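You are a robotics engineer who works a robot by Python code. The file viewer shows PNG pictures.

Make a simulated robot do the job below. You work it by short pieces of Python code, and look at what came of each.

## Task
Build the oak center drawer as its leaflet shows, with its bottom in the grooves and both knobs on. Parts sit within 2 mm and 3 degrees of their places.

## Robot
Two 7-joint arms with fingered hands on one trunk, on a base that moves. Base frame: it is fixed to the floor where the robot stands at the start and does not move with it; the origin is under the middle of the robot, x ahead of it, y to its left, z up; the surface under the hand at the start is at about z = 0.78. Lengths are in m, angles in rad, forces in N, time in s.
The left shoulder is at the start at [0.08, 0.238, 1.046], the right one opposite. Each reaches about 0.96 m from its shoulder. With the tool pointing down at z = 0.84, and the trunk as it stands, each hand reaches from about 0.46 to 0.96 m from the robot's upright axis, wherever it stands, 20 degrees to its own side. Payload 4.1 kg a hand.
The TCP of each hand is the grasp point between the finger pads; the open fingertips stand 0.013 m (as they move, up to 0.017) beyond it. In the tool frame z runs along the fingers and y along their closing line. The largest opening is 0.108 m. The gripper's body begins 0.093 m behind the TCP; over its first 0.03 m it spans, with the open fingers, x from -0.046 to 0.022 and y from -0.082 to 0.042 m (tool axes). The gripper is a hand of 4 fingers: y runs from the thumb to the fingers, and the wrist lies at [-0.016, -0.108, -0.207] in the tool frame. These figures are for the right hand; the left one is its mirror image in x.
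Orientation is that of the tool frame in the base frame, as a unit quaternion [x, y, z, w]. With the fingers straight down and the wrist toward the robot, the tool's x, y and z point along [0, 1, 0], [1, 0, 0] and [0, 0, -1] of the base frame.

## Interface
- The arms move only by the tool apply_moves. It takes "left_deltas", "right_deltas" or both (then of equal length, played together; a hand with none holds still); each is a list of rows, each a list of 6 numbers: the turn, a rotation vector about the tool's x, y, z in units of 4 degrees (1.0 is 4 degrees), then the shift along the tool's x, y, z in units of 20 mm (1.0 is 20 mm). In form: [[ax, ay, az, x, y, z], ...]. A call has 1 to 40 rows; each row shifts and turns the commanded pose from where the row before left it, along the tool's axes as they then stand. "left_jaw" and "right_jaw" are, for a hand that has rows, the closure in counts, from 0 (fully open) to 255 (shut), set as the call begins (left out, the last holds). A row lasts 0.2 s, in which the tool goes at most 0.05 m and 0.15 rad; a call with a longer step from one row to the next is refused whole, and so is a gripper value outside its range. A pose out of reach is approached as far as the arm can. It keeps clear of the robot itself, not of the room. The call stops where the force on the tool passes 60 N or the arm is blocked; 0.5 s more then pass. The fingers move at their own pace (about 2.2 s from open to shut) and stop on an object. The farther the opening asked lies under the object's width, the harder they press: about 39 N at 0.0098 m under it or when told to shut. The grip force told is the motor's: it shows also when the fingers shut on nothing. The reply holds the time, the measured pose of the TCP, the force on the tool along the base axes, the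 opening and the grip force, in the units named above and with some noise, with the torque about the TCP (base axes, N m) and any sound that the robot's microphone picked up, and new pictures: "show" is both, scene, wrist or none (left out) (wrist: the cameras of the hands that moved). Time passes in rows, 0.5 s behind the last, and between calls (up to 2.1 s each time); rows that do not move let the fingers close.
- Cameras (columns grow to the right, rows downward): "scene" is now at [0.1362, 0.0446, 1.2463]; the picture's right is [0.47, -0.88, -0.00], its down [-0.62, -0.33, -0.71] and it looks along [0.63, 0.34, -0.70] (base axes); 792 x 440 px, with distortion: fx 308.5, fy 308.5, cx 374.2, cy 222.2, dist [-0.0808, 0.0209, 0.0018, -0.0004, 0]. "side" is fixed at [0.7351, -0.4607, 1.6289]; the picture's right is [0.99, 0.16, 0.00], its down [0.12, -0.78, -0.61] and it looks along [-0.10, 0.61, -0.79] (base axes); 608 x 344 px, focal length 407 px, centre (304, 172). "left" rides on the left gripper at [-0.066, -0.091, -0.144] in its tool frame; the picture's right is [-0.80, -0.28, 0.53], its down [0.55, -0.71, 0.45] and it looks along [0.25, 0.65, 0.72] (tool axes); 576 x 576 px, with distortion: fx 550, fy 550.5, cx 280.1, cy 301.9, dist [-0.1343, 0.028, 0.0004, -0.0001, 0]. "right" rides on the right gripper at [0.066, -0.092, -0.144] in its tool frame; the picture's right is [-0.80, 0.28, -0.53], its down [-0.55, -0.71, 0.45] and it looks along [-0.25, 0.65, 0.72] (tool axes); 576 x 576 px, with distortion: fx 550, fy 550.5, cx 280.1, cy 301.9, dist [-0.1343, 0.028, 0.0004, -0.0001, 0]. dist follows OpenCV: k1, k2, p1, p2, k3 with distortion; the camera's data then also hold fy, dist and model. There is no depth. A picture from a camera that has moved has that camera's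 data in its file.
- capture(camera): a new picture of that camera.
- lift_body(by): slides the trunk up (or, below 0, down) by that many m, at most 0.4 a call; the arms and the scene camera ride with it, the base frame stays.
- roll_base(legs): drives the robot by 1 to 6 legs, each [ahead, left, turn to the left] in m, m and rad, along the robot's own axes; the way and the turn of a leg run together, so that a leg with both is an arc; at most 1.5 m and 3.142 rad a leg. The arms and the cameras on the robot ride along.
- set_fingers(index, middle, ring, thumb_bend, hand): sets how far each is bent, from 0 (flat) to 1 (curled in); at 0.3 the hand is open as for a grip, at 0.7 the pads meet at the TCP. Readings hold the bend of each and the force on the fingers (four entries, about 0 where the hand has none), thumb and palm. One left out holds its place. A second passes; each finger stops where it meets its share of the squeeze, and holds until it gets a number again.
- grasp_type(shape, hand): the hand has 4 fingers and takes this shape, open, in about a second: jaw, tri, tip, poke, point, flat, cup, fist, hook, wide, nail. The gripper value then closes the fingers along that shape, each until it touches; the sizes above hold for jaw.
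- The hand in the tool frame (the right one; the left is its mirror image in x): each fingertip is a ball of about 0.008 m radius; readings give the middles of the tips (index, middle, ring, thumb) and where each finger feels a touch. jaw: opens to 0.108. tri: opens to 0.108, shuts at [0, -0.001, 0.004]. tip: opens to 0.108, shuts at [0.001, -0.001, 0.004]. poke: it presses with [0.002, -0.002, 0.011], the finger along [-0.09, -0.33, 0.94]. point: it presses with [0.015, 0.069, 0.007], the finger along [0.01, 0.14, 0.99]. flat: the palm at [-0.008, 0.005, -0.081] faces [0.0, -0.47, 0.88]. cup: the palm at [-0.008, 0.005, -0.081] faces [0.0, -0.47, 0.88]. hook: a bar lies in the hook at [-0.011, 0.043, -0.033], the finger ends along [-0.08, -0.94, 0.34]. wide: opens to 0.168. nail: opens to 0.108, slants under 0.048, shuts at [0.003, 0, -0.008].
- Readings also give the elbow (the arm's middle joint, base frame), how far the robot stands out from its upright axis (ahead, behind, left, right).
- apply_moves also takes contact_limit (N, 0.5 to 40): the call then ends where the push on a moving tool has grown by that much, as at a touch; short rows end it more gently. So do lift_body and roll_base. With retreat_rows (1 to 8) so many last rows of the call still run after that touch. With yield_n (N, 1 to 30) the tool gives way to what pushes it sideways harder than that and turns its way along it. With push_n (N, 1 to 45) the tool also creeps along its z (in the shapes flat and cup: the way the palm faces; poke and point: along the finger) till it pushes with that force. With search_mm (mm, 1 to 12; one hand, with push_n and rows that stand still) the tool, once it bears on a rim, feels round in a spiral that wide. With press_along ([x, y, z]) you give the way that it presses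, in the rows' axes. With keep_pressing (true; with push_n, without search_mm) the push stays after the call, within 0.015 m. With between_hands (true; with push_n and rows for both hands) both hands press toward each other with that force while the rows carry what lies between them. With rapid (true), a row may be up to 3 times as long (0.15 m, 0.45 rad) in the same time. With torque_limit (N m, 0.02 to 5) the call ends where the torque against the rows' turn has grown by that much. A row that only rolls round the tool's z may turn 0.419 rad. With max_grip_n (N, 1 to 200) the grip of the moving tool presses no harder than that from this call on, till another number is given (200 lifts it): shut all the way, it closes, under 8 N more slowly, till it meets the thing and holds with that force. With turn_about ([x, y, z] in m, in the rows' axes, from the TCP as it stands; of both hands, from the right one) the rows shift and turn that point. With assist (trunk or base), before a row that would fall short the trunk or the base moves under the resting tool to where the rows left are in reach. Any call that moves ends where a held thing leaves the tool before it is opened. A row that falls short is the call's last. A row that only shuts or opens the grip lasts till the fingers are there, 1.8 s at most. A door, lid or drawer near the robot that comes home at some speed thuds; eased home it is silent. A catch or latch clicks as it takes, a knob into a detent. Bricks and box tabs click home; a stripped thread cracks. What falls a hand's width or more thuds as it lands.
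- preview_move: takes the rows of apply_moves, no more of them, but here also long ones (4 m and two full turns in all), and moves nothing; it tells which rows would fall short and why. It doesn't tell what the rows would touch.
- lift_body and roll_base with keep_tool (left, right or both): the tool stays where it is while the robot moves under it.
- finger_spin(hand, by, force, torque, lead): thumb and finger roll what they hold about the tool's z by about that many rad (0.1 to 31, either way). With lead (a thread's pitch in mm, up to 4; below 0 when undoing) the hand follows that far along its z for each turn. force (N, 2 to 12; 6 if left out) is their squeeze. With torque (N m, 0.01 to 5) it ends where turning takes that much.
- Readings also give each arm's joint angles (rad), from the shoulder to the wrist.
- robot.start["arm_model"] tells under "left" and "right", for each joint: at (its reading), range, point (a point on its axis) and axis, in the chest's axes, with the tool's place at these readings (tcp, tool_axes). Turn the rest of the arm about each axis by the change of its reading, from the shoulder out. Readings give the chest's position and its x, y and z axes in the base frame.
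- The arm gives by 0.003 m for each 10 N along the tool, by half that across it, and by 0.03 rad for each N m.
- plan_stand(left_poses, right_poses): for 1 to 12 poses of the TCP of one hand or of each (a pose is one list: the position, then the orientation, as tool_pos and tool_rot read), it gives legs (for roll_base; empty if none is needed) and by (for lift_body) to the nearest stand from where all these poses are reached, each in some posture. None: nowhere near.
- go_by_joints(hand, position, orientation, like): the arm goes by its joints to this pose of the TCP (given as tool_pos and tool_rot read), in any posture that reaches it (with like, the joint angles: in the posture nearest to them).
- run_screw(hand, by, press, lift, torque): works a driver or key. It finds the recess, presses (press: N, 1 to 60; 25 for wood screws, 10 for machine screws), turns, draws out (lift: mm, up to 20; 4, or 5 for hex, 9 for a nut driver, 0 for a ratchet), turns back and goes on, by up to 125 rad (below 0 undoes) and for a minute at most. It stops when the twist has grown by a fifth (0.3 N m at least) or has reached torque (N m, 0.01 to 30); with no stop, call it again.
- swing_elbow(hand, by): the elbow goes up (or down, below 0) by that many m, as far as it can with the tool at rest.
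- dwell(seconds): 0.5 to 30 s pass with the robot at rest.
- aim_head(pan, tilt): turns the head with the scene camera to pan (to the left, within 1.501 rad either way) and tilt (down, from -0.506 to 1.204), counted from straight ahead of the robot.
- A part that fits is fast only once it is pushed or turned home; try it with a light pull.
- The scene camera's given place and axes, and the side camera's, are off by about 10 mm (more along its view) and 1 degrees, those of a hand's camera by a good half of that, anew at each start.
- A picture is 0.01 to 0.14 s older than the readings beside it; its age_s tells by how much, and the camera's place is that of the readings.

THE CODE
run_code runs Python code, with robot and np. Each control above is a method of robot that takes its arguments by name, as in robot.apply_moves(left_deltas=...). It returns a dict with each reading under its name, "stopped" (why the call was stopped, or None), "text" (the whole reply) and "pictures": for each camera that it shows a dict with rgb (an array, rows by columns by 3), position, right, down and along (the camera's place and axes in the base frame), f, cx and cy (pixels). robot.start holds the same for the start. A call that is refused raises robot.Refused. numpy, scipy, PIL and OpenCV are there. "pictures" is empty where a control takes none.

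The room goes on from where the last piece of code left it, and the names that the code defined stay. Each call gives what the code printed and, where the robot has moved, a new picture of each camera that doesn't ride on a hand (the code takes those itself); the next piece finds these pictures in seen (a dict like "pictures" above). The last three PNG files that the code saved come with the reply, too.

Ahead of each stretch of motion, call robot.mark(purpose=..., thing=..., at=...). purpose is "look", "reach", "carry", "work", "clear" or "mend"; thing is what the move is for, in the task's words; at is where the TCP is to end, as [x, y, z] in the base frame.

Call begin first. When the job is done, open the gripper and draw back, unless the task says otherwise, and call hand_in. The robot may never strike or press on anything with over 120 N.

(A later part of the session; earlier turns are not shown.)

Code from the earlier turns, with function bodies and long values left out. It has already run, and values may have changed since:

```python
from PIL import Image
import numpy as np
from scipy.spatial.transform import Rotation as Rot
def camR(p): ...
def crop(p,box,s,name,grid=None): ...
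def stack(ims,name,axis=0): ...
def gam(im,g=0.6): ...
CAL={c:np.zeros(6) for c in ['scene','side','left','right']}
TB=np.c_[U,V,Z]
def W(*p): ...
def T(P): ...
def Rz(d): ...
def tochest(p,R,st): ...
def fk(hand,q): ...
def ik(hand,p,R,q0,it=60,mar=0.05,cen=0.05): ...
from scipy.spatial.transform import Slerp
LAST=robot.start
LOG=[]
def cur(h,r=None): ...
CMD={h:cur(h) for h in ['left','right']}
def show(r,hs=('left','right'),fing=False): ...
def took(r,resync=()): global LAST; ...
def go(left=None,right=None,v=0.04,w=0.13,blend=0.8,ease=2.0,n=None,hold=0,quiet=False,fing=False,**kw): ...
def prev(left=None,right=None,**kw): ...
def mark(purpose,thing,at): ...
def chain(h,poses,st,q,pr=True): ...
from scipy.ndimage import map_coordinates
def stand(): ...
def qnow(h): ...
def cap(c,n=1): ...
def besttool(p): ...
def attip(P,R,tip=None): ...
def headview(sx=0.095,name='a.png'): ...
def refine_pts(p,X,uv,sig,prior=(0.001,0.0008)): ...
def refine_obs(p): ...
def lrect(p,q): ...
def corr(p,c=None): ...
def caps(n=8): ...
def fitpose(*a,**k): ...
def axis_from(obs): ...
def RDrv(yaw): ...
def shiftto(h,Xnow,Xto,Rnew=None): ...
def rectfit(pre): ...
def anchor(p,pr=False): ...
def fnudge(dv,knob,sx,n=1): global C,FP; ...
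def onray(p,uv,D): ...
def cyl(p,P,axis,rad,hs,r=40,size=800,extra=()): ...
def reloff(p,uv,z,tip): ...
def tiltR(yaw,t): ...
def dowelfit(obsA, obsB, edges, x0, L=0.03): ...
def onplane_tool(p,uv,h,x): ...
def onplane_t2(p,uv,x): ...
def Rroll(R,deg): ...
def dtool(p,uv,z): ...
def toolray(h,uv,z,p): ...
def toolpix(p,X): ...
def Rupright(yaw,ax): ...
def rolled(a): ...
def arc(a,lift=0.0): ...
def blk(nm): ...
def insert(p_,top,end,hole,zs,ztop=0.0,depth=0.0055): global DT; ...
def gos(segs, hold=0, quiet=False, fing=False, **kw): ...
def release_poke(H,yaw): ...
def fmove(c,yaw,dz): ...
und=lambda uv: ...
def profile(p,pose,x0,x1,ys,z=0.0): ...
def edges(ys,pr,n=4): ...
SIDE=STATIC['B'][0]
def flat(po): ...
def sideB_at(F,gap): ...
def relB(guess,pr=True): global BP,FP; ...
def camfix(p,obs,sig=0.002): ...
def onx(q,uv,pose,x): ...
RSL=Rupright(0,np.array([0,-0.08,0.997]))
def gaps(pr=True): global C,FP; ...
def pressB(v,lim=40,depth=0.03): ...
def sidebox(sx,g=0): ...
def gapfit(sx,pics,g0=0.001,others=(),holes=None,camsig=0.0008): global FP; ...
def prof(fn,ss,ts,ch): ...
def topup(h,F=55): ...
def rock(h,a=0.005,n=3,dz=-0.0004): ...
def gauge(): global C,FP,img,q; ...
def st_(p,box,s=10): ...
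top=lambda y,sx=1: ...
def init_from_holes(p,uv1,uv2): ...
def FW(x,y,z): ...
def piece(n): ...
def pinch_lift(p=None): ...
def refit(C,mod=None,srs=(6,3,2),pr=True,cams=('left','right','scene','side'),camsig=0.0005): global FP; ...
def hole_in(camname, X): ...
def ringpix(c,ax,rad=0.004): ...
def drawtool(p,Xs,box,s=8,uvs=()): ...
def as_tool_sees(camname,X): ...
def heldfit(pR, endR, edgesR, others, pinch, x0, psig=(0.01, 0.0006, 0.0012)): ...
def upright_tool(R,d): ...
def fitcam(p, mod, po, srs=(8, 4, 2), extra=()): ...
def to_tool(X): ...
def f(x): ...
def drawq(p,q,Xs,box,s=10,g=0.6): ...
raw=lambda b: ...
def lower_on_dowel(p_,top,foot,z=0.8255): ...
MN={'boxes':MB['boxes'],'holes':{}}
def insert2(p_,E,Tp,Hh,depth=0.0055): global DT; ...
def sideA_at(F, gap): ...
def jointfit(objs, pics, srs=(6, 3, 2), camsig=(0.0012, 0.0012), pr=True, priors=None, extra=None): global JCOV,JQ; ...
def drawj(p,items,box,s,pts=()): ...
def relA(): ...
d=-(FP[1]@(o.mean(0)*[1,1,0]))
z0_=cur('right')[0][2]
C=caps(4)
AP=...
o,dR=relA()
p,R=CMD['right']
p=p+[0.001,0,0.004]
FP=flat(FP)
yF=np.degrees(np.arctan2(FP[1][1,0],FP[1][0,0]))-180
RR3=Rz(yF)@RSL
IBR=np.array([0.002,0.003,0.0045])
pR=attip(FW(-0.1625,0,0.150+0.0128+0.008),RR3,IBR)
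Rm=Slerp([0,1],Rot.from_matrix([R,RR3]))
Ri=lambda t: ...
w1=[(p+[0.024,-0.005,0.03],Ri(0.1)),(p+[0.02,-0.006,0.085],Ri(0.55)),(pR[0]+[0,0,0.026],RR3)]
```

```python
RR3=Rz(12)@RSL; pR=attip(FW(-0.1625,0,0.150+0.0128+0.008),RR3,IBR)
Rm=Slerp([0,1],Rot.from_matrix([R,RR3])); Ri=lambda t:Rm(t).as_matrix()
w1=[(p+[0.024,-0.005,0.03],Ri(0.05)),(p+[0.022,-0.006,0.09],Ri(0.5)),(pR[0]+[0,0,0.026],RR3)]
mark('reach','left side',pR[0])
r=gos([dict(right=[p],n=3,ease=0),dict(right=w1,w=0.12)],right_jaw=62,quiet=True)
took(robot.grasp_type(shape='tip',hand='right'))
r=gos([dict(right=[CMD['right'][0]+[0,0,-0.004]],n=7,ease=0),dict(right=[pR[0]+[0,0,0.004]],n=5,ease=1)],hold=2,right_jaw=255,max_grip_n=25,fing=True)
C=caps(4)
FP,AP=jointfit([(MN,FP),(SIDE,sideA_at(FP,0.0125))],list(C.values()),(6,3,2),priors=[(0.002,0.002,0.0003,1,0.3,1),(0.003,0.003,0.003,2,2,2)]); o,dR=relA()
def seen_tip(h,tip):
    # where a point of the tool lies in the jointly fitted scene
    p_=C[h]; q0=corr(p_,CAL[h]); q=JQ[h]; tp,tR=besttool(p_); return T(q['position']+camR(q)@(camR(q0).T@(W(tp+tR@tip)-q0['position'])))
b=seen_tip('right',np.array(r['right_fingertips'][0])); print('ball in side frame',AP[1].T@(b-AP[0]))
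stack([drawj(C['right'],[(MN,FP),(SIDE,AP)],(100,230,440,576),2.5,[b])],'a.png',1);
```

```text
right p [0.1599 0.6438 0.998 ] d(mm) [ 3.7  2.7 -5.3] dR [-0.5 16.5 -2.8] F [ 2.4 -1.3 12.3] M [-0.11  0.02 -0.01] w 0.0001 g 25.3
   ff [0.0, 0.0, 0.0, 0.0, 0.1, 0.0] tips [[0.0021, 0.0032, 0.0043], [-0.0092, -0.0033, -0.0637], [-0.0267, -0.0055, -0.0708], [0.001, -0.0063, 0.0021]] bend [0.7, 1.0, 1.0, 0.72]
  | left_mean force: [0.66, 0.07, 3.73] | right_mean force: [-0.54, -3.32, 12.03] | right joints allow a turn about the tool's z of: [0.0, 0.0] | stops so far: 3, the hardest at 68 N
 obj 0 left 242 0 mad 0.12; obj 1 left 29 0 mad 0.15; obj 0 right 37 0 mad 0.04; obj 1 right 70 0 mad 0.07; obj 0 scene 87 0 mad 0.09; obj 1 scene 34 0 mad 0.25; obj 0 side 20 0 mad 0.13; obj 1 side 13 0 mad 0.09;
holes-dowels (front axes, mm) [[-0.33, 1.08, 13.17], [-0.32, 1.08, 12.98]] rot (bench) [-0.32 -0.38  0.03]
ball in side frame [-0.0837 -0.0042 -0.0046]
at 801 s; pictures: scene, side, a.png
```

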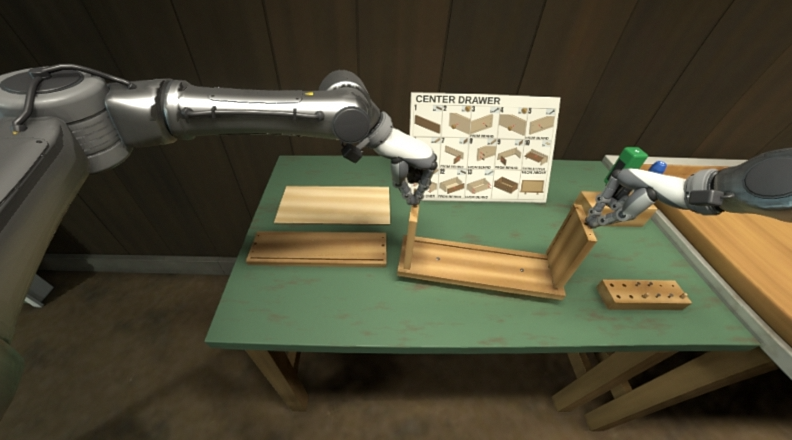

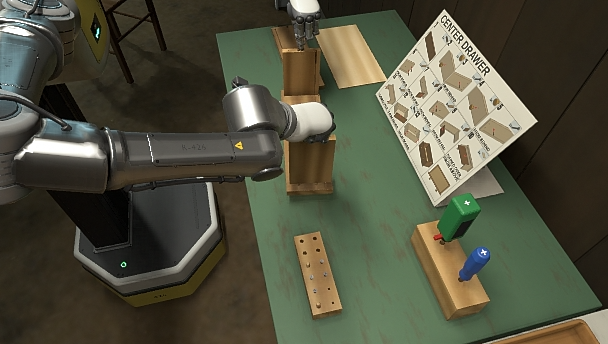

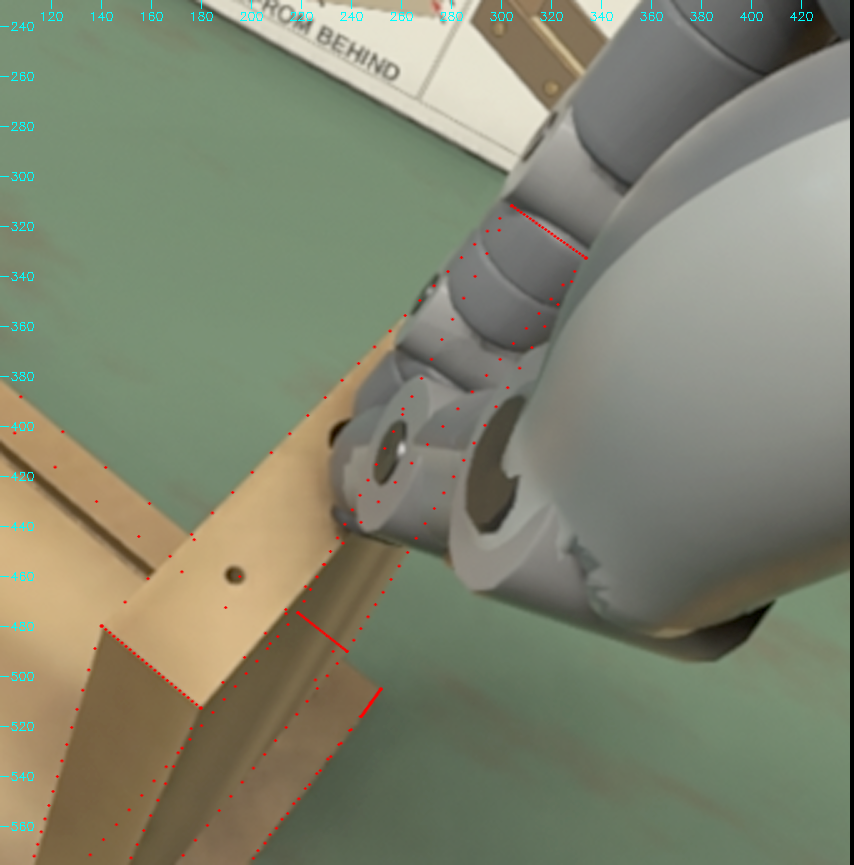

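```python
for L_ in LOG[-4:]: print(L_['t'],L_['right_joint angles'],T(L_['right_elbow']),cur('right',L_)[0],cur('right',L_)[1][:,2].round(2),L_['stopped'])
print(LOG[-3]['text'][-600:])
print(robot.preview_move(right_deltas=[[0,0,0,0,0,-0.3]])['text'])
q,e=ik('right',*tochest(*CMD['right'],stand())[:2],qnow('right'),200); print(q,e)
for q0_ in ([0.54,1.66,-0.65,2.4,0.84,-1.13,1.33],[1.0,1.2,-1.1,2.2,0.9,-1.3,1.2]):
    q,e=ik('right',*tochest(*CMD['right'],stand())[:2],q0_,200); print(q,e)
```

```text
788.6 [-0.009, 1.215, -0.616, 1.621, 0.435, 0.695, 2.149] [0.3468 0.1965 1.0428] [0.1595 0.6512 0.9082] [-0.98  0.22  0.02] None
792.5 [1.058, 1.866, -1.414, 1.906, -0.976, 0.37, 3.009] [0.3591 0.2219 1.304 ] [0.1665 0.6433 1.0157] [-0.29  0.08 -0.95] None
793.4 [1.056, 1.866, -1.412, 1.908, -0.976, 0.372, 3.011] [0.3591 0.2219 1.304 ] [0.166  0.6431 1.016 ] [-0.29  0.08 -0.95] None
801.0 [1.187, 1.84, -1.59, 1.909, -0.988, 0.319, 3.009] [0.3584 0.2328 1.3013] [0.1599 0.6438 0.998 ] [-0.3   0.08 -0.95] None
6, -0.976, 0.37, 3.009]
right_elbow: [0.3461, -0.2417, 1.304]
right hand out of reach, approached as far as the arm can: row 16 (row 16: joint 7 at its end (1 is at the shoulder); short by 0.003 m and 0.052 rad)
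right joints allow a turn about the tool's z of: [0.0, 0.0]
trunk travel left (down, up): [-0.7, 0.24]
robot x, y, heading: [-0.0032, 0.2638, 0.403]
stands out: [0.658, 0.289, 0.419, 0.679]
chest position: [0.0017, 0.268, 1.1927]
chest axes: [[0.9188, 0.3947, -0.0035], [-0.3947, 0.9188, 0.0017], [0.0039, -0.0002, 1.0]]
head pan, tilt: [0.002, 0.801]
stops so far: 3, the hardest at 68 N
every row is in reach
right fingertips at the last pose, as now bent (base frame): [[0.655, 0.111, 0.996], [0.658, 0.079, 1.056], [0.666, 0.061, 1.058], [0.648, 0.105, 0.996]]
[ 2.1582  1.7317 -2.5156  1.8856 -1.2177  0.3187  2.952 ] 0.06752290832255732
[ 0.4541  1.7438 -0.6566  2.3246  0.9911 -0.7365  0.9   ] 2.6336330859348206e-05
[ 0.687   1.7886 -0.9372  2.3317  0.9547 -0.6753  0.9499] 2.6647643412402635e-05
at 801 s; pictures: scene, side
```

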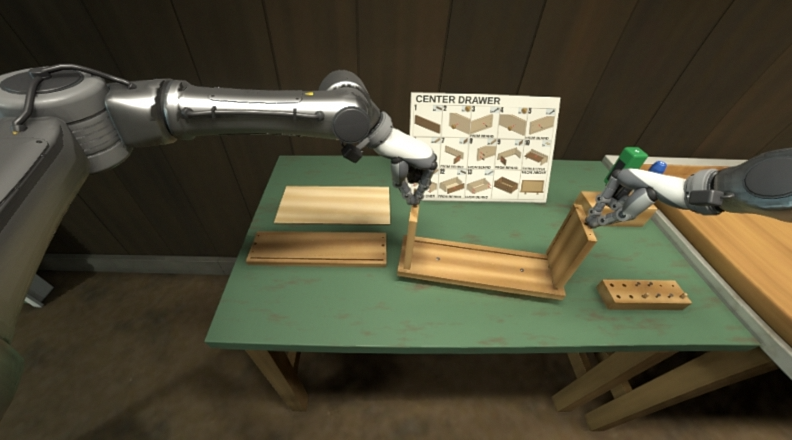

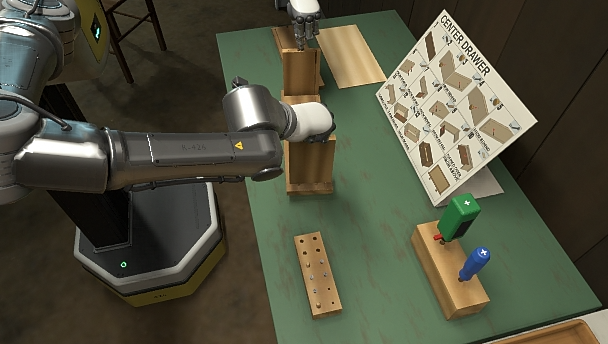

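```python
CMD['right']=cur('right'); p,R=CMD['right']; st=stand()
def fkb(h,q,st):
    P_,Rt_,pts,axs=fk(h,q); Cb=tochest([0,0,0],np.eye(3),st)[2]; o=np.array([st[0],st[1],st[3]]); return Cb@(P_+[0.005,0,0])+o,Cb@Rt_,(pts+[0.005,0,0])@Cb.T+o
qa,e=ik('right',*tochest(p+[0,0,0.04],R,st)[:2],qnow('right'),200,mar=0.0,cen=0); print(qa,e)
for yw in (12,25):
    RR3=Rz(yw)@RSL; pR=attip(FW(-0.1625,0,0.150+0.0128+0.008),RR3,IBR)
    qb,e=ik('right',*tochest(pR[0]+[0,0,0.04],RR3,st)[:2],[0.6,1.6,-0.8,2.3,0.95,-0.8,0.9],200); print(qb,e)
    for t in np.linspace(0,1,9):
        P_,Rt_,pts=fkb('right',qa+(qb-qa)*t,st); print('  ',P_.round(3),Rt_[:,2].round(2),pts[3].round(2))
```

```text
[ 1.9111  1.8517 -2.2709  1.8971 -0.9538  0.3705  3.002 ] 0.00025693541531781174
[ 0.6096  1.8062 -0.7301  2.3325  1.1187 -0.7435  0.8593] 2.9444948284513974e-05
   [0.16  0.644 1.038] [-0.3   0.08 -0.95] [0.35 0.23 1.33]
   [0.128 0.671 1.081] [-0.36  0.21 -0.91] [0.35 0.23 1.32]
   [0.114 0.695 1.118] [-0.39  0.33 -0.86] [0.36 0.23 1.32]
   [0.115 0.714 1.142] [-0.37  0.43 -0.82] [0.36 0.23 1.31]
   [0.126 0.726 1.15 ] [-0.32  0.48 -0.82] [0.36 0.24 1.31]
   [0.141 0.728 1.139] [-0.24  0.47 -0.85] [0.36 0.24 1.3 ]
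   [0.153 0.715 1.113] [-0.16  0.4  -0.9 ] [0.36 0.23 1.3 ]
   [0.159 0.687 1.077] [-0.08  0.26 -0.96] [0.36 0.23 1.29]
   [0.157 0.642 1.039] [-0.02  0.08 -1.  ] [0.36 0.23 1.29]
[ 0.6701  1.8172 -0.7607  2.2678  1.4198 -0.6459  0.4332] 1.692918246544768e-05
   [0.16  0.644 1.038] [-0.3   0.08 -0.95] [0.35 0.23 1.33]
   [0.131 0.673 1.085] [-0.36  0.21 -0.91] [0.35 0.23 1.32]
   [0.122 0.699 1.124] [-0.38  0.34 -0.86] [0.36 0.23 1.32]
   [0.129 0.72  1.149] [-0.35  0.44 -0.83] [0.36 0.23 1.31]
   [0.144 0.733 1.155] [-0.29  0.48 -0.83] [0.36 0.23 1.31]
   [0.16  0.734 1.142] [-0.2   0.46 -0.86] [0.36 0.23 1.31]
   [0.171 0.72  1.113] [-0.13  0.38 -0.92] [0.36 0.23 1.3 ]
   [0.17  0.689 1.076] [-0.07  0.24 -0.97] [0.36 0.23 1.3 ]
   [0.157 0.643 1.039] [-0.03  0.07 -1.  ] [0.36 0.23 1.29]
at 801 s; pictures: none, as the robot has not moved
```

```python
RR3=Rz(12)@RSL; pR=attip(FW(-0.1625,0,0.150+0.0128+0.008),RR3,IBR)
mark('mend','left side',pR[0])
go(right=[p+[0,0,0.035]],n=3,ease=0,quiet=True)
qb,e=ik('right',*tochest(pR[0]+[0,0,0.035],RR3,st)[:2],[0.6,1.6,-0.8,2.3,0.95,-0.8,0.9],200)
r=took(robot.go_by_joints(hand='right',position=[float(x) for x in W(pR[0]+[0,0,0.035])],orientation=[float(x) for x in Rot.from_matrix(TB@RR3).as_quat()],like=[float(x) for x in qb]))
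CMD['right']=(pR[0]+[0,0,0.035],RR3); show(r,['right']); print(r['right_joint angles'])
if np.linalg.norm(cur('right')[0]-CMD['right'][0])<0.006:
    r=go(right=[pR[0]+[0,0,0.004]],n=5,ease=1.5,hold=2,fing=True)
C=caps(4)
FP,AP=jointfit([(MN,FP),(SIDE,AP)],list(C.values()),(6,3,2),priors=[(0.002,0.002,0.0003,1,0.3,1),(0.003,0.003,0.003,2,2,2)]); o,dR=relA()
b=seen_tip('right',np.array(r['right_fingertips'][0])); print('ball in side frame',AP[1].T@(b-AP[0]))
stack([drawj(C['right'],[(MN,FP),(SIDE,AP)],(100,230,440,576),2.5,[b])],'a.png',1);
```

```text
right p [0.1556 0.6413 1.0345] d(mm) [-1.  -1.1  0.4] dR [ 0.1 -0.2  0.1] F [ 0.   0.3 -0.7] M [-0.   -0.03 -0.01] w 0.0001 g 24.8
  | stops so far: 3, the hardest at 68 N
[0.564, 1.819, -0.698, 2.344, 1.093, -0.73, 0.878]
right p [0.1569 0.6429 1.0046] d(mm) [0.2 0.6 1.5] dR [ 0.1 -0.  -0.1] F [ 0.1 -1.  -0.2] M [-0.02  0.02 -0.02] w 0.0001 g 25.0
   ff [0.1, 0.0, 0.1, 0.0, 0.1, 0.0] tips [[0.0021, 0.0032, 0.0043], [-0.0092, -0.0033, -0.0637], [-0.0267, -0.0055, -0.0708], [0.001, -0.0063, 0.0021]] bend [0.7, 1.0, 1.0, 0.72]
  | left_mean force: [0.12, 0.29, 4.73] | right_mean force: [-0.26, 0.05, -0.27] | right joints allow a turn about the tool's z of: [2.094, -3.84] | stops so far: 3, the hardest at 68 N
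 obj 0 left 241 0 mad 0.11; obj 1 left 29 0 mad 0.12; obj 0 right 33 0 mad 0.04; obj 1 right 135 0 mad 0.11; obj 0 scene 88 0 mad 0.08; obj 1 scene 34 0 mad 0.23; obj 0 side 18 0 mad 0.20; obj 1 side 19 0 mad 0.18;
holes-dowels (front axes, mm) [[-0.06, 1.15, 13.29], [-0.14, 1.15, 13.13]] rot (bench) [-0.21  0.08 -0.11]
ball in side frame [-0.088  -0.0061 -0.0077]
at 807 s; pictures: scene, side, a.png
```

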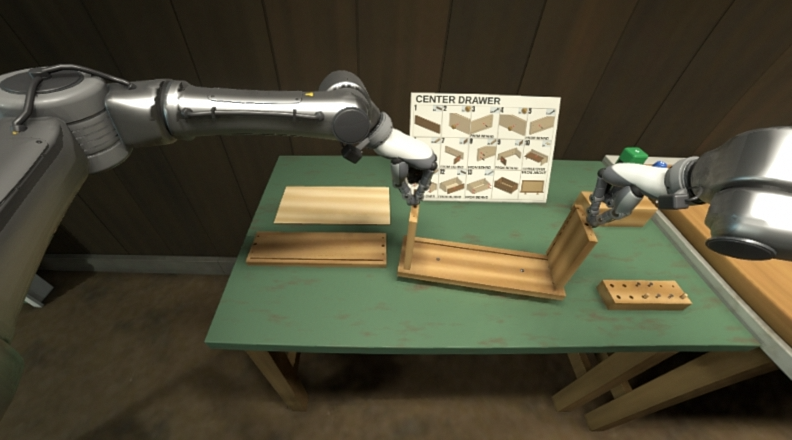

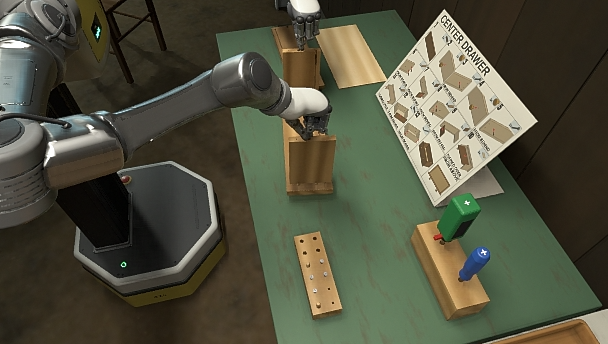

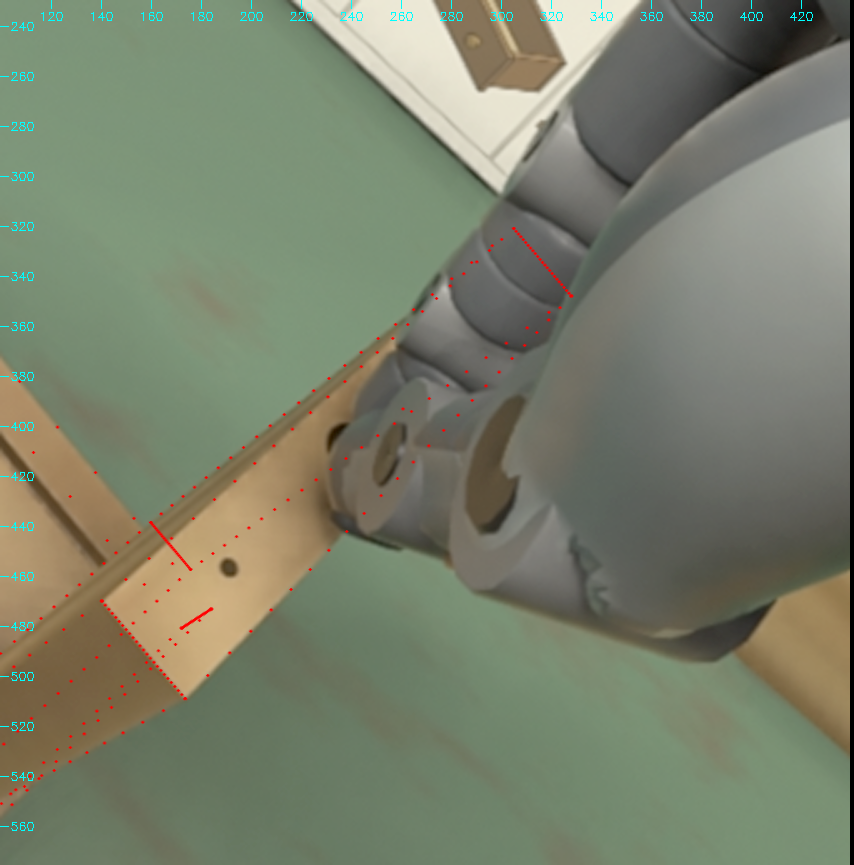

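```python
p=CMD['right'][0]
mark('work','left side',p-[0,0,0.018])
r=go(right=[p+[0,0,-0.004],p+[0,0.001,-0.033]],left=[CMD['left'][0]+[0,0,-0.0065]],n=12,ease=1,blend=0.2,hold=2,fing=True)
print(T(r['right_mean force']),T(r['left_mean force']))
def checkA(g):
    global C,FP,AP
    C=caps(4)
    FP,AP=jointfit([(MN,FP),(SIDE,sideA_at(FP,g))],list(C.values()),(8,4,2),priors=[(0.002,0.002,0.0003,1,0.3,1),(0.003,0.003,0.003,2,2,2)]); o,dR=relA()
    b=seen_tip('right',np.array(LAST['right_fingertips'][0])); print('ball in side frame',AP[1].T@(b-AP[0]),'FP',FP[0],np.degrees(Rot.from_matrix(FP[1]).as_euler('xyz')).round(2))
    stack([drawj(C['right'],[(SIDE,AP)],(100,300,376,576),3,[b]),gam(crop(C['left'],(280,70,440,200),6,None,20),0.7)],'a.png',1)
checkA(0.006)
```

```text
left p [-0.1711  0.7067  0.9851] d(mm) [-0.6 -1.4  7.5] dR [ 0.1 -0.6  0.5] F [-0.8  2.1 13.9] M [-0.03 -0.11  0.01] w 0.0 g 24.9
   ff [0.1, 0.0, 0.0, 0.0, 0.0, 0.1] tips [[-0.0009, 0.004, 0.0053], [0.0085, -0.002, -0.0634], [0.0273, -0.0034, -0.0712], [-0.0017, -0.0049, 0.0021]] bend [0.69, 1.0, 1.0, 0.72]
right p [0.1559 0.6414 0.9928] d(mm) [-0.7 -1.9 22.7] dR [ 0.5 -0.3  0.2] F [ 8.5 -5.8 44.4] M [-0.39  0.08  0.09] w 0.0001 g 24.9
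   ff [0.0, 0.1, 0.0, 0.0, 69.5, 0.1] tips [[0.0026, 0.0051, 0.0041], [-0.0092, -0.0033, -0.0637], [-0.0267, -0.0055, -0.0708], [0.0015, -0.0043, 0.0022]] bend [0.69, 1.0, 1.0, 0.72]
  | left_mean force: [1.51, 1.41, 13.14] | right_mean force: [-2.14, -9.88, 45.21] | right_touch: [-, -, -, [0.0041, -0.0037, 0.0082]] | left joints allow a turn about the tool's z of: [2.793, -2.967] | right joints allow a turn about the tool's z of: [2.094, -3.84] | stops so far: 3, the hardest at 68 N
[ 8.2216 -5.8821 45.21  ] [-0.6957  1.9453 13.14  ]
 obj 0 left 240 0 mad 0.12; obj 1 left 31 0 mad 0.12; obj 0 right 37 0 mad 0.07; obj 1 right 136 0 mad 0.13; obj 0 scene 88 0 mad 0.09; obj 1 scene 32 0 mad 0.27; obj 0 side 20 0 mad 0.25; obj 1 side 18 0 mad 0.24;
holes-dowels (front axes, mm) [[0.04, 1.22, 7.15], [-0.09, 1.22, 6.93]] rot (bench) [-0.33 -0.24 -0.17]
ball in side frame [-0.0826 -0.0057 -0.0082] FP [-0.0068  0.6713  0.8238] [  0.41  -0.1  170.58]
at 810 s; pictures: scene, side, a.png
```

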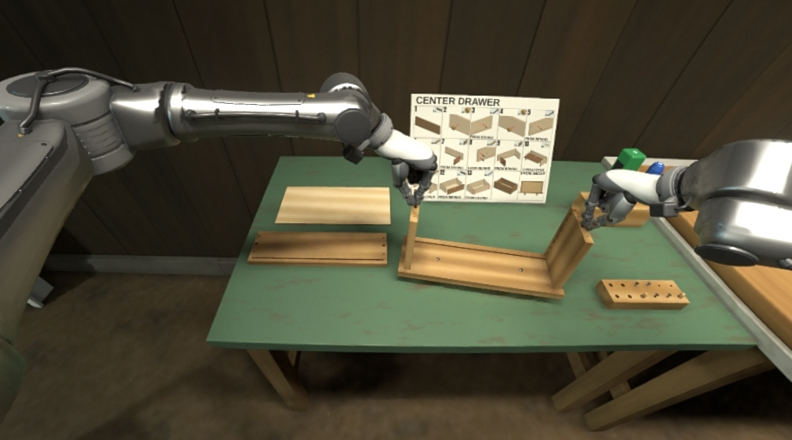

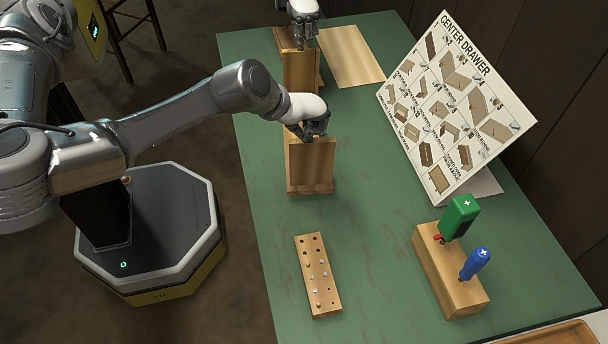

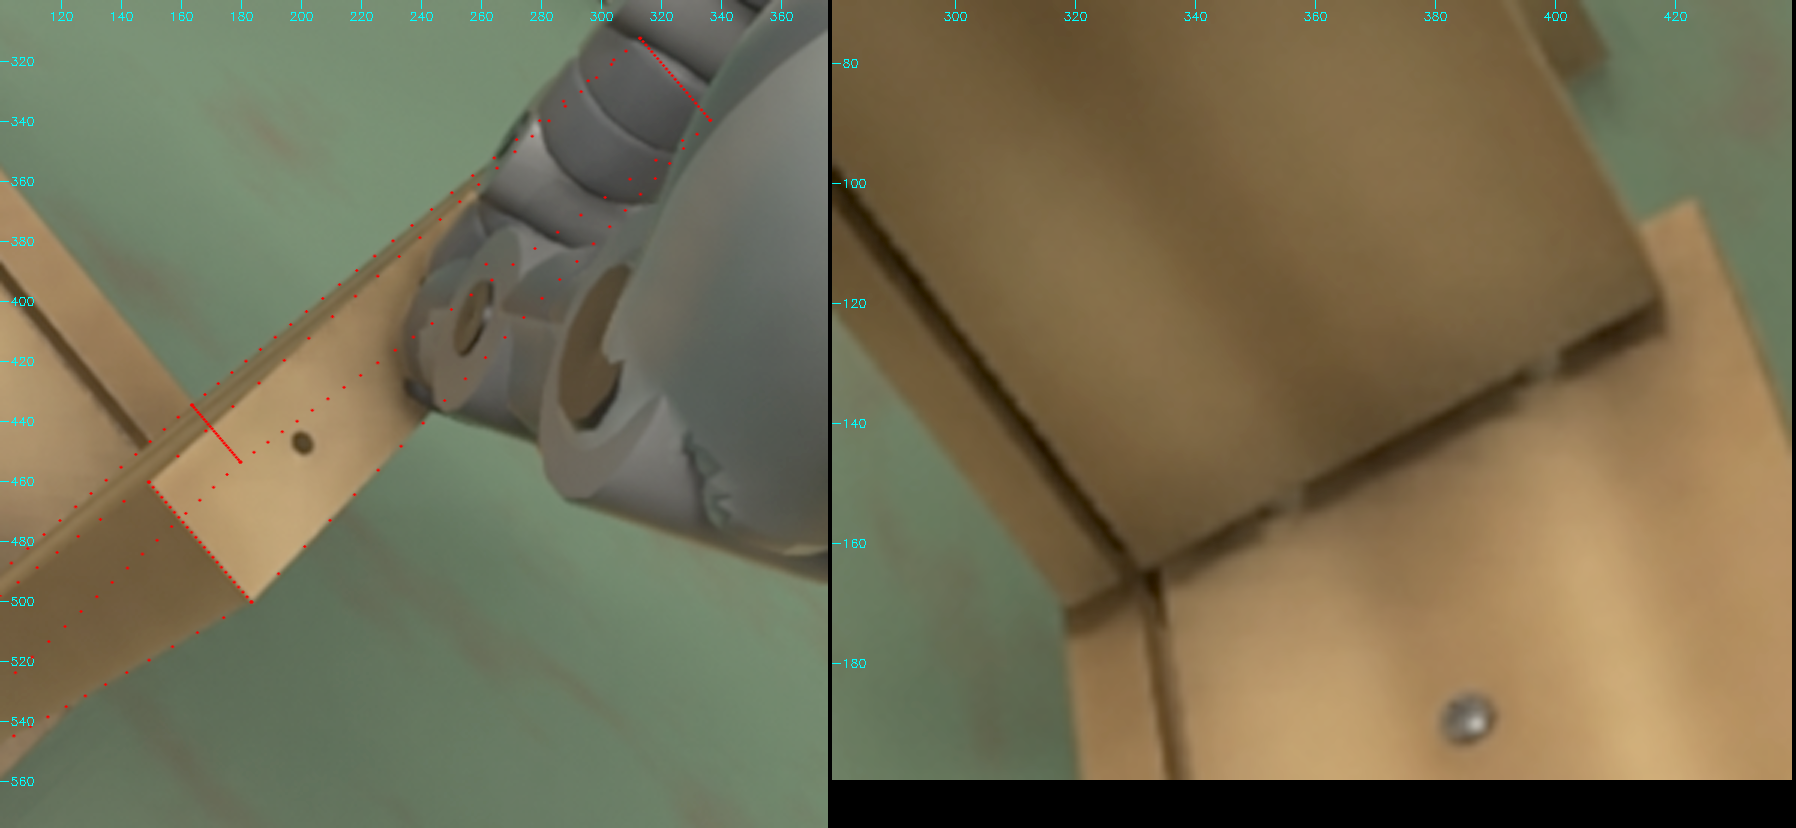

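```python
p=CMD['right'][0]
r=go(right=[p+[0.0035,-0.0025,-0.0065]],left=[CMD['left'][0]+[0,0,-0.003]],n=4,ease=0,hold=2,fing=True)
print(T(r['right_mean force']),T(r['left_mean force']))
checkA(0.0045)
```

```text
left p [-0.1727  0.7064  0.9851] d(mm) [-2.1 -1.7 10.5] dR [ 0.2 -0.8  0.5] F [ 0.3  0.9 16.3] M [-0.01 -0.16 -0.02] w 0.0 g 24.9
   ff [0.1, 0.1, 0.1, 0.1, 0.0, 0.1] tips [[-0.0028, 0.0059, 0.0048], [0.0085, -0.002, -0.0634], [0.0273, -0.0034, -0.0712], [-0.0017, -0.0049, 0.0021]] bend [0.69, 1.0, 1.0, 0.72]
right p [0.1561 0.6406 0.9906] d(mm) [-4.  -0.2 27. ] dR [ 1.  -0.   0.3] F [ 3.4 -5.8 51.5] M [-0.27  0.21  0.05] w 0.0001 g 25.1
   ff [0.0, 0.1, 0.0, 0.0, 75.7, 0.1] tips [[0.0026, 0.0051, 0.0041], [-0.0092, -0.0033, -0.0637], [-0.0267, -0.0055, -0.0708], [0.0018, -0.0026, 0.0009]] bend [0.68, 1.0, 1.0, 0.72]
  | left_mean force: [1.29, -0.11, 17.04] | right_mean force: [-2.61, -5.58, 50.91] | right_touch: [-, -, -, [0.0036, -0.0036, 0.0072]] | left joints allow a turn about the tool's z of: [2.793, -2.967] | right joints allow a turn about the tool's z of: [2.094, -0.349] | stops so far: 3, the hardest at 68 N
[ 4.0877 -4.6086 50.91  ] [ 0.6125  1.1406 17.04  ]
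 obj 0 left 237 0 mad 0.11; obj 1 left 30 0 mad 0.09; obj 0 right 37 0 mad 0.05; obj 1 right 137 0 mad 0.11; obj 0 scene 88 0 mad 0.09; obj 1 scene 32 0 mad 0.26; obj 0 side 23 0 mad 0.23; obj 1 side 18 0 mad 0.14;
holes-dowels (front axes, mm) [[0.02, 1.21, 5.71], [-0.1, 1.21, 5.52]] rot (bench) [-0.25  0.02 -0.16]
ball in side frame [-0.0821 -0.0066 -0.0079] FP [-0.0071  0.6714  0.8236] [  0.34  -0.07 170.75]
at 812 s; pictures: scene, side, a.png
```

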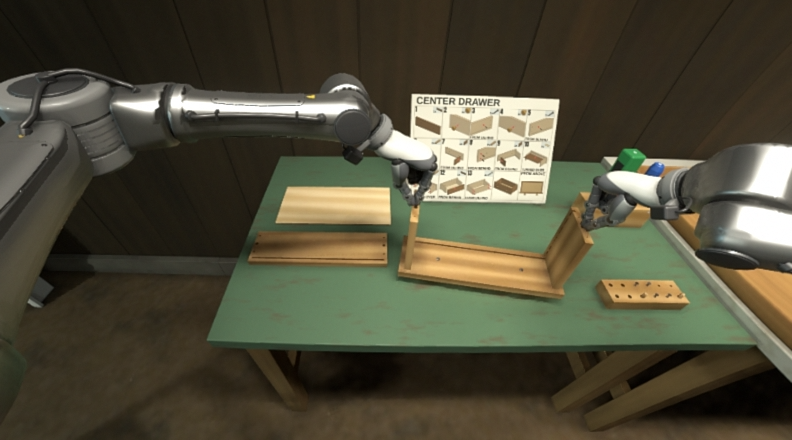

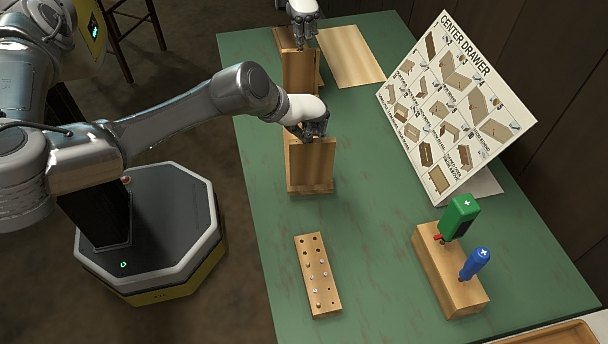

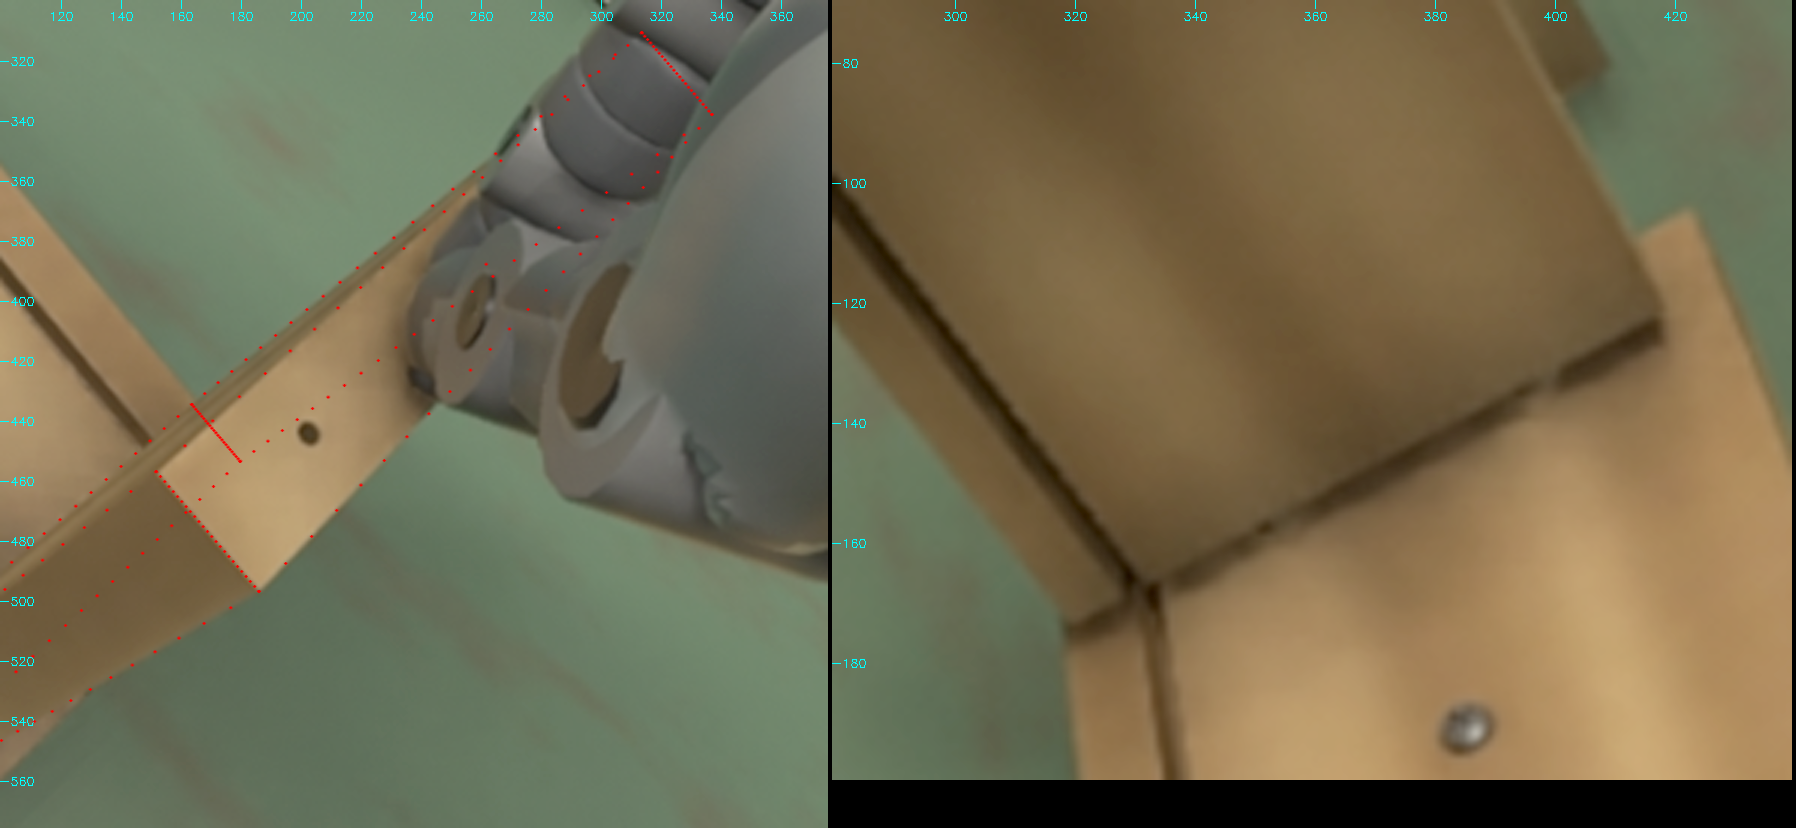

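```python
p=CMD['right'][0].copy(); pl_=CMD['left'][0].copy(); pe=p+[0.002,-0.002,-0.027]
r=gos([dict(right=[pe],left=[pl_+[0,0,-0.004]],n=1,ease=0),dict(right=[pe],n=2,ease=0),dict(right=[p+[-0.004,0,0.02]],left=[pl_+[0,0,0.008]],n=3,ease=0)],fing=True)
for h in CMD: CMD[h]=cur(h)
checkA(0.001)
```

```text
STOPPED: stopped in row 2 (right hand): the force on the tool passed its limit at 66 N (the readings are from after the stop); the commanded pose is now the measured one
left p [-0.169   0.7129  0.986 ] d(mm) [1.6 4.9 3.4] dR [-0.3 -0.9  0.5] F [-1.9  0.3  6.8] M [-0.03  0.    0.02] w 0.0 g 25.1
   ff [0.0, 0.0, 0.1, 0.1, 0.1, 0.0] tips [[-0.0024, 0.0037, 0.0044], [0.0085, -0.002, -0.0634], [0.0273, -0.0034, -0.0712], [-0.0017, -0.0049, 0.0021]] bend [0.69, 1.0, 1.0, 0.72]
right p [0.1594 0.6455 0.9878] d(mm) [3.3 4.7 4.2] dR [1.2 0.  0.3] F [-0.6 -2.  12.8] M [-0.1   0.07  0.  ] w 0.0001 g 25.5
   ff [0.0, 0.0, 0.0, 0.0, 0.0, 0.0] tips [[0.0026, 0.0051, 0.0041], [-0.0092, -0.0033, -0.0637], [-0.0267, -0.0055, -0.0708], [0.0017, -0.004, 0.0028]] bend [0.68, 1.0, 1.0, 0.73]
  | left joints allow a turn about the tool's z of: [2.793, -2.967] | right joints allow a turn about the tool's z of: [2.094, -3.84] | stops so far: 4, the hardest at 68 N | stopped in row 2 (right hand): the force on the tool passed its limit at 66 N (the readings are from after the stop); the commanded pose is now the measured one
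 obj 0 left 201 0 mad 0.12; obj 1 left 32 0 mad 0.06; obj 0 right 35 0 mad 0.04; obj 1 right 132 0 mad 0.12; obj 0 scene 89 0 mad 0.08; obj 1 scene 34 0 mad 0.26; obj 0 side 25 0 mad 0.17; obj 1 side 19 0 mad 0.09;
holes-dowels (front axes, mm) [[-0.09, 1.0, 0.97], [-0.17, 1.0, 0.81]] rot (bench) [-0.19  0.12 -0.1 ]
ball in side frame [-0.0831 -0.0062 -0.007 ] FP [-0.0069  0.672   0.8236] [  1.29  -0.03 170.74]
at 813 s; hardest force stop 66 N; pictures: scene, side, a.png
```

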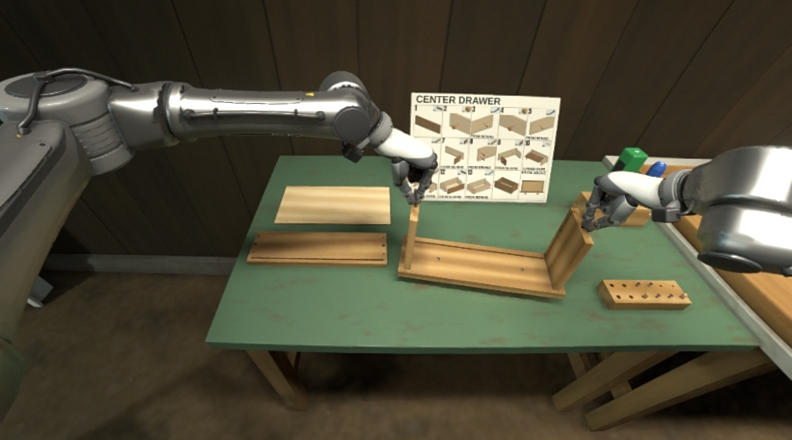

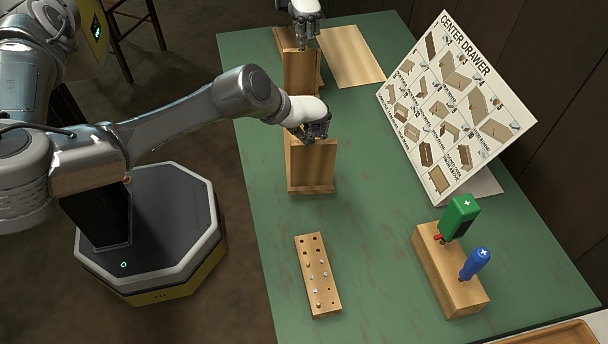

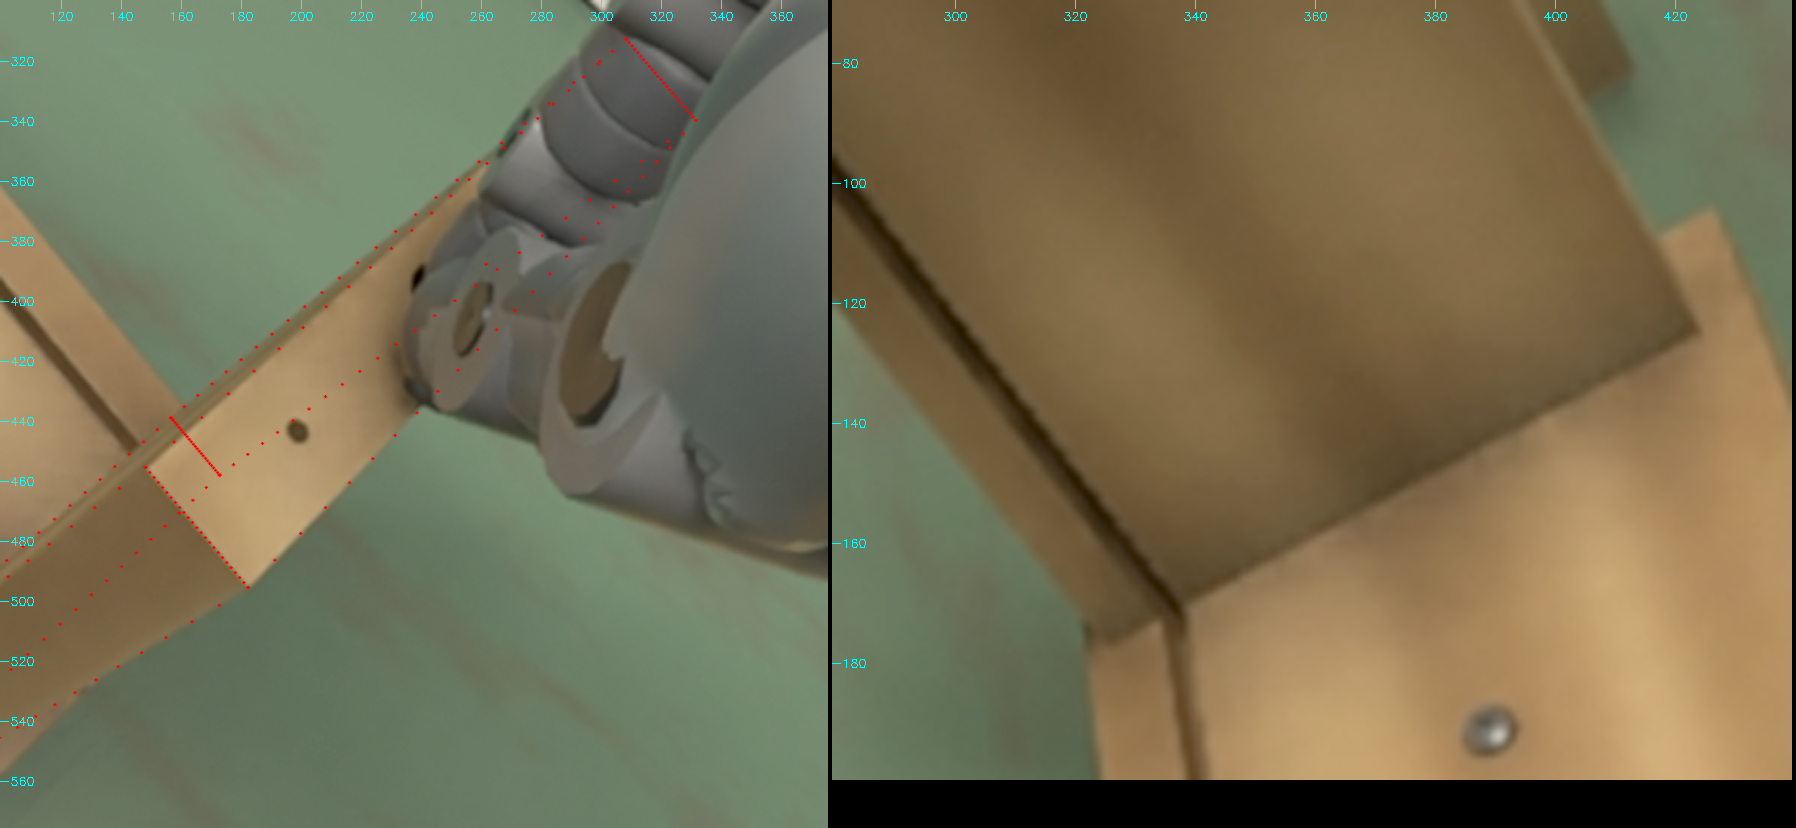

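```python
pL_=cap('left',24); g_=pL_['rgb'].astype(float).mean(2)
a=np.array([345,166.7]); b=np.array([418,127.8]); d=(b-a)/np.linalg.norm(b-a); nn=np.array([-d[1],d[0]])
off=np.arange(-6,6.01,0.5)
for t0,t1 in ((0,0.33),(0.33,0.66),(0.66,1)):
    S=a+(b-a)*np.linspace(t0,t1,40)[:,None]
    print(np.round([map_coordinates(g_,[(S+o*nn)[:,1],(S+o*nn)[:,0]],order=1).mean() for o in off]).astype(int))
Image.fromarray(gam(crop(pL_,(310,100,440,190),12,None,10),0.8)).save('a.png')
```

```text
[54 54 53 53 53 52 52 51 50 48 48 50 57 66 75 80 82 83 84 84 85 86 88 89 90]
[47 47 47 46 46 45 45 44 43 42 42 44 50 58 65 70 72 72 73 73 74 75 76 78 79]
[57 57 56 56 55 55 54 53 52 50 50 51 56 64 73 78 81 82 83 83 84 85 86 88 89]
at 813 s; pictures: a.png
```

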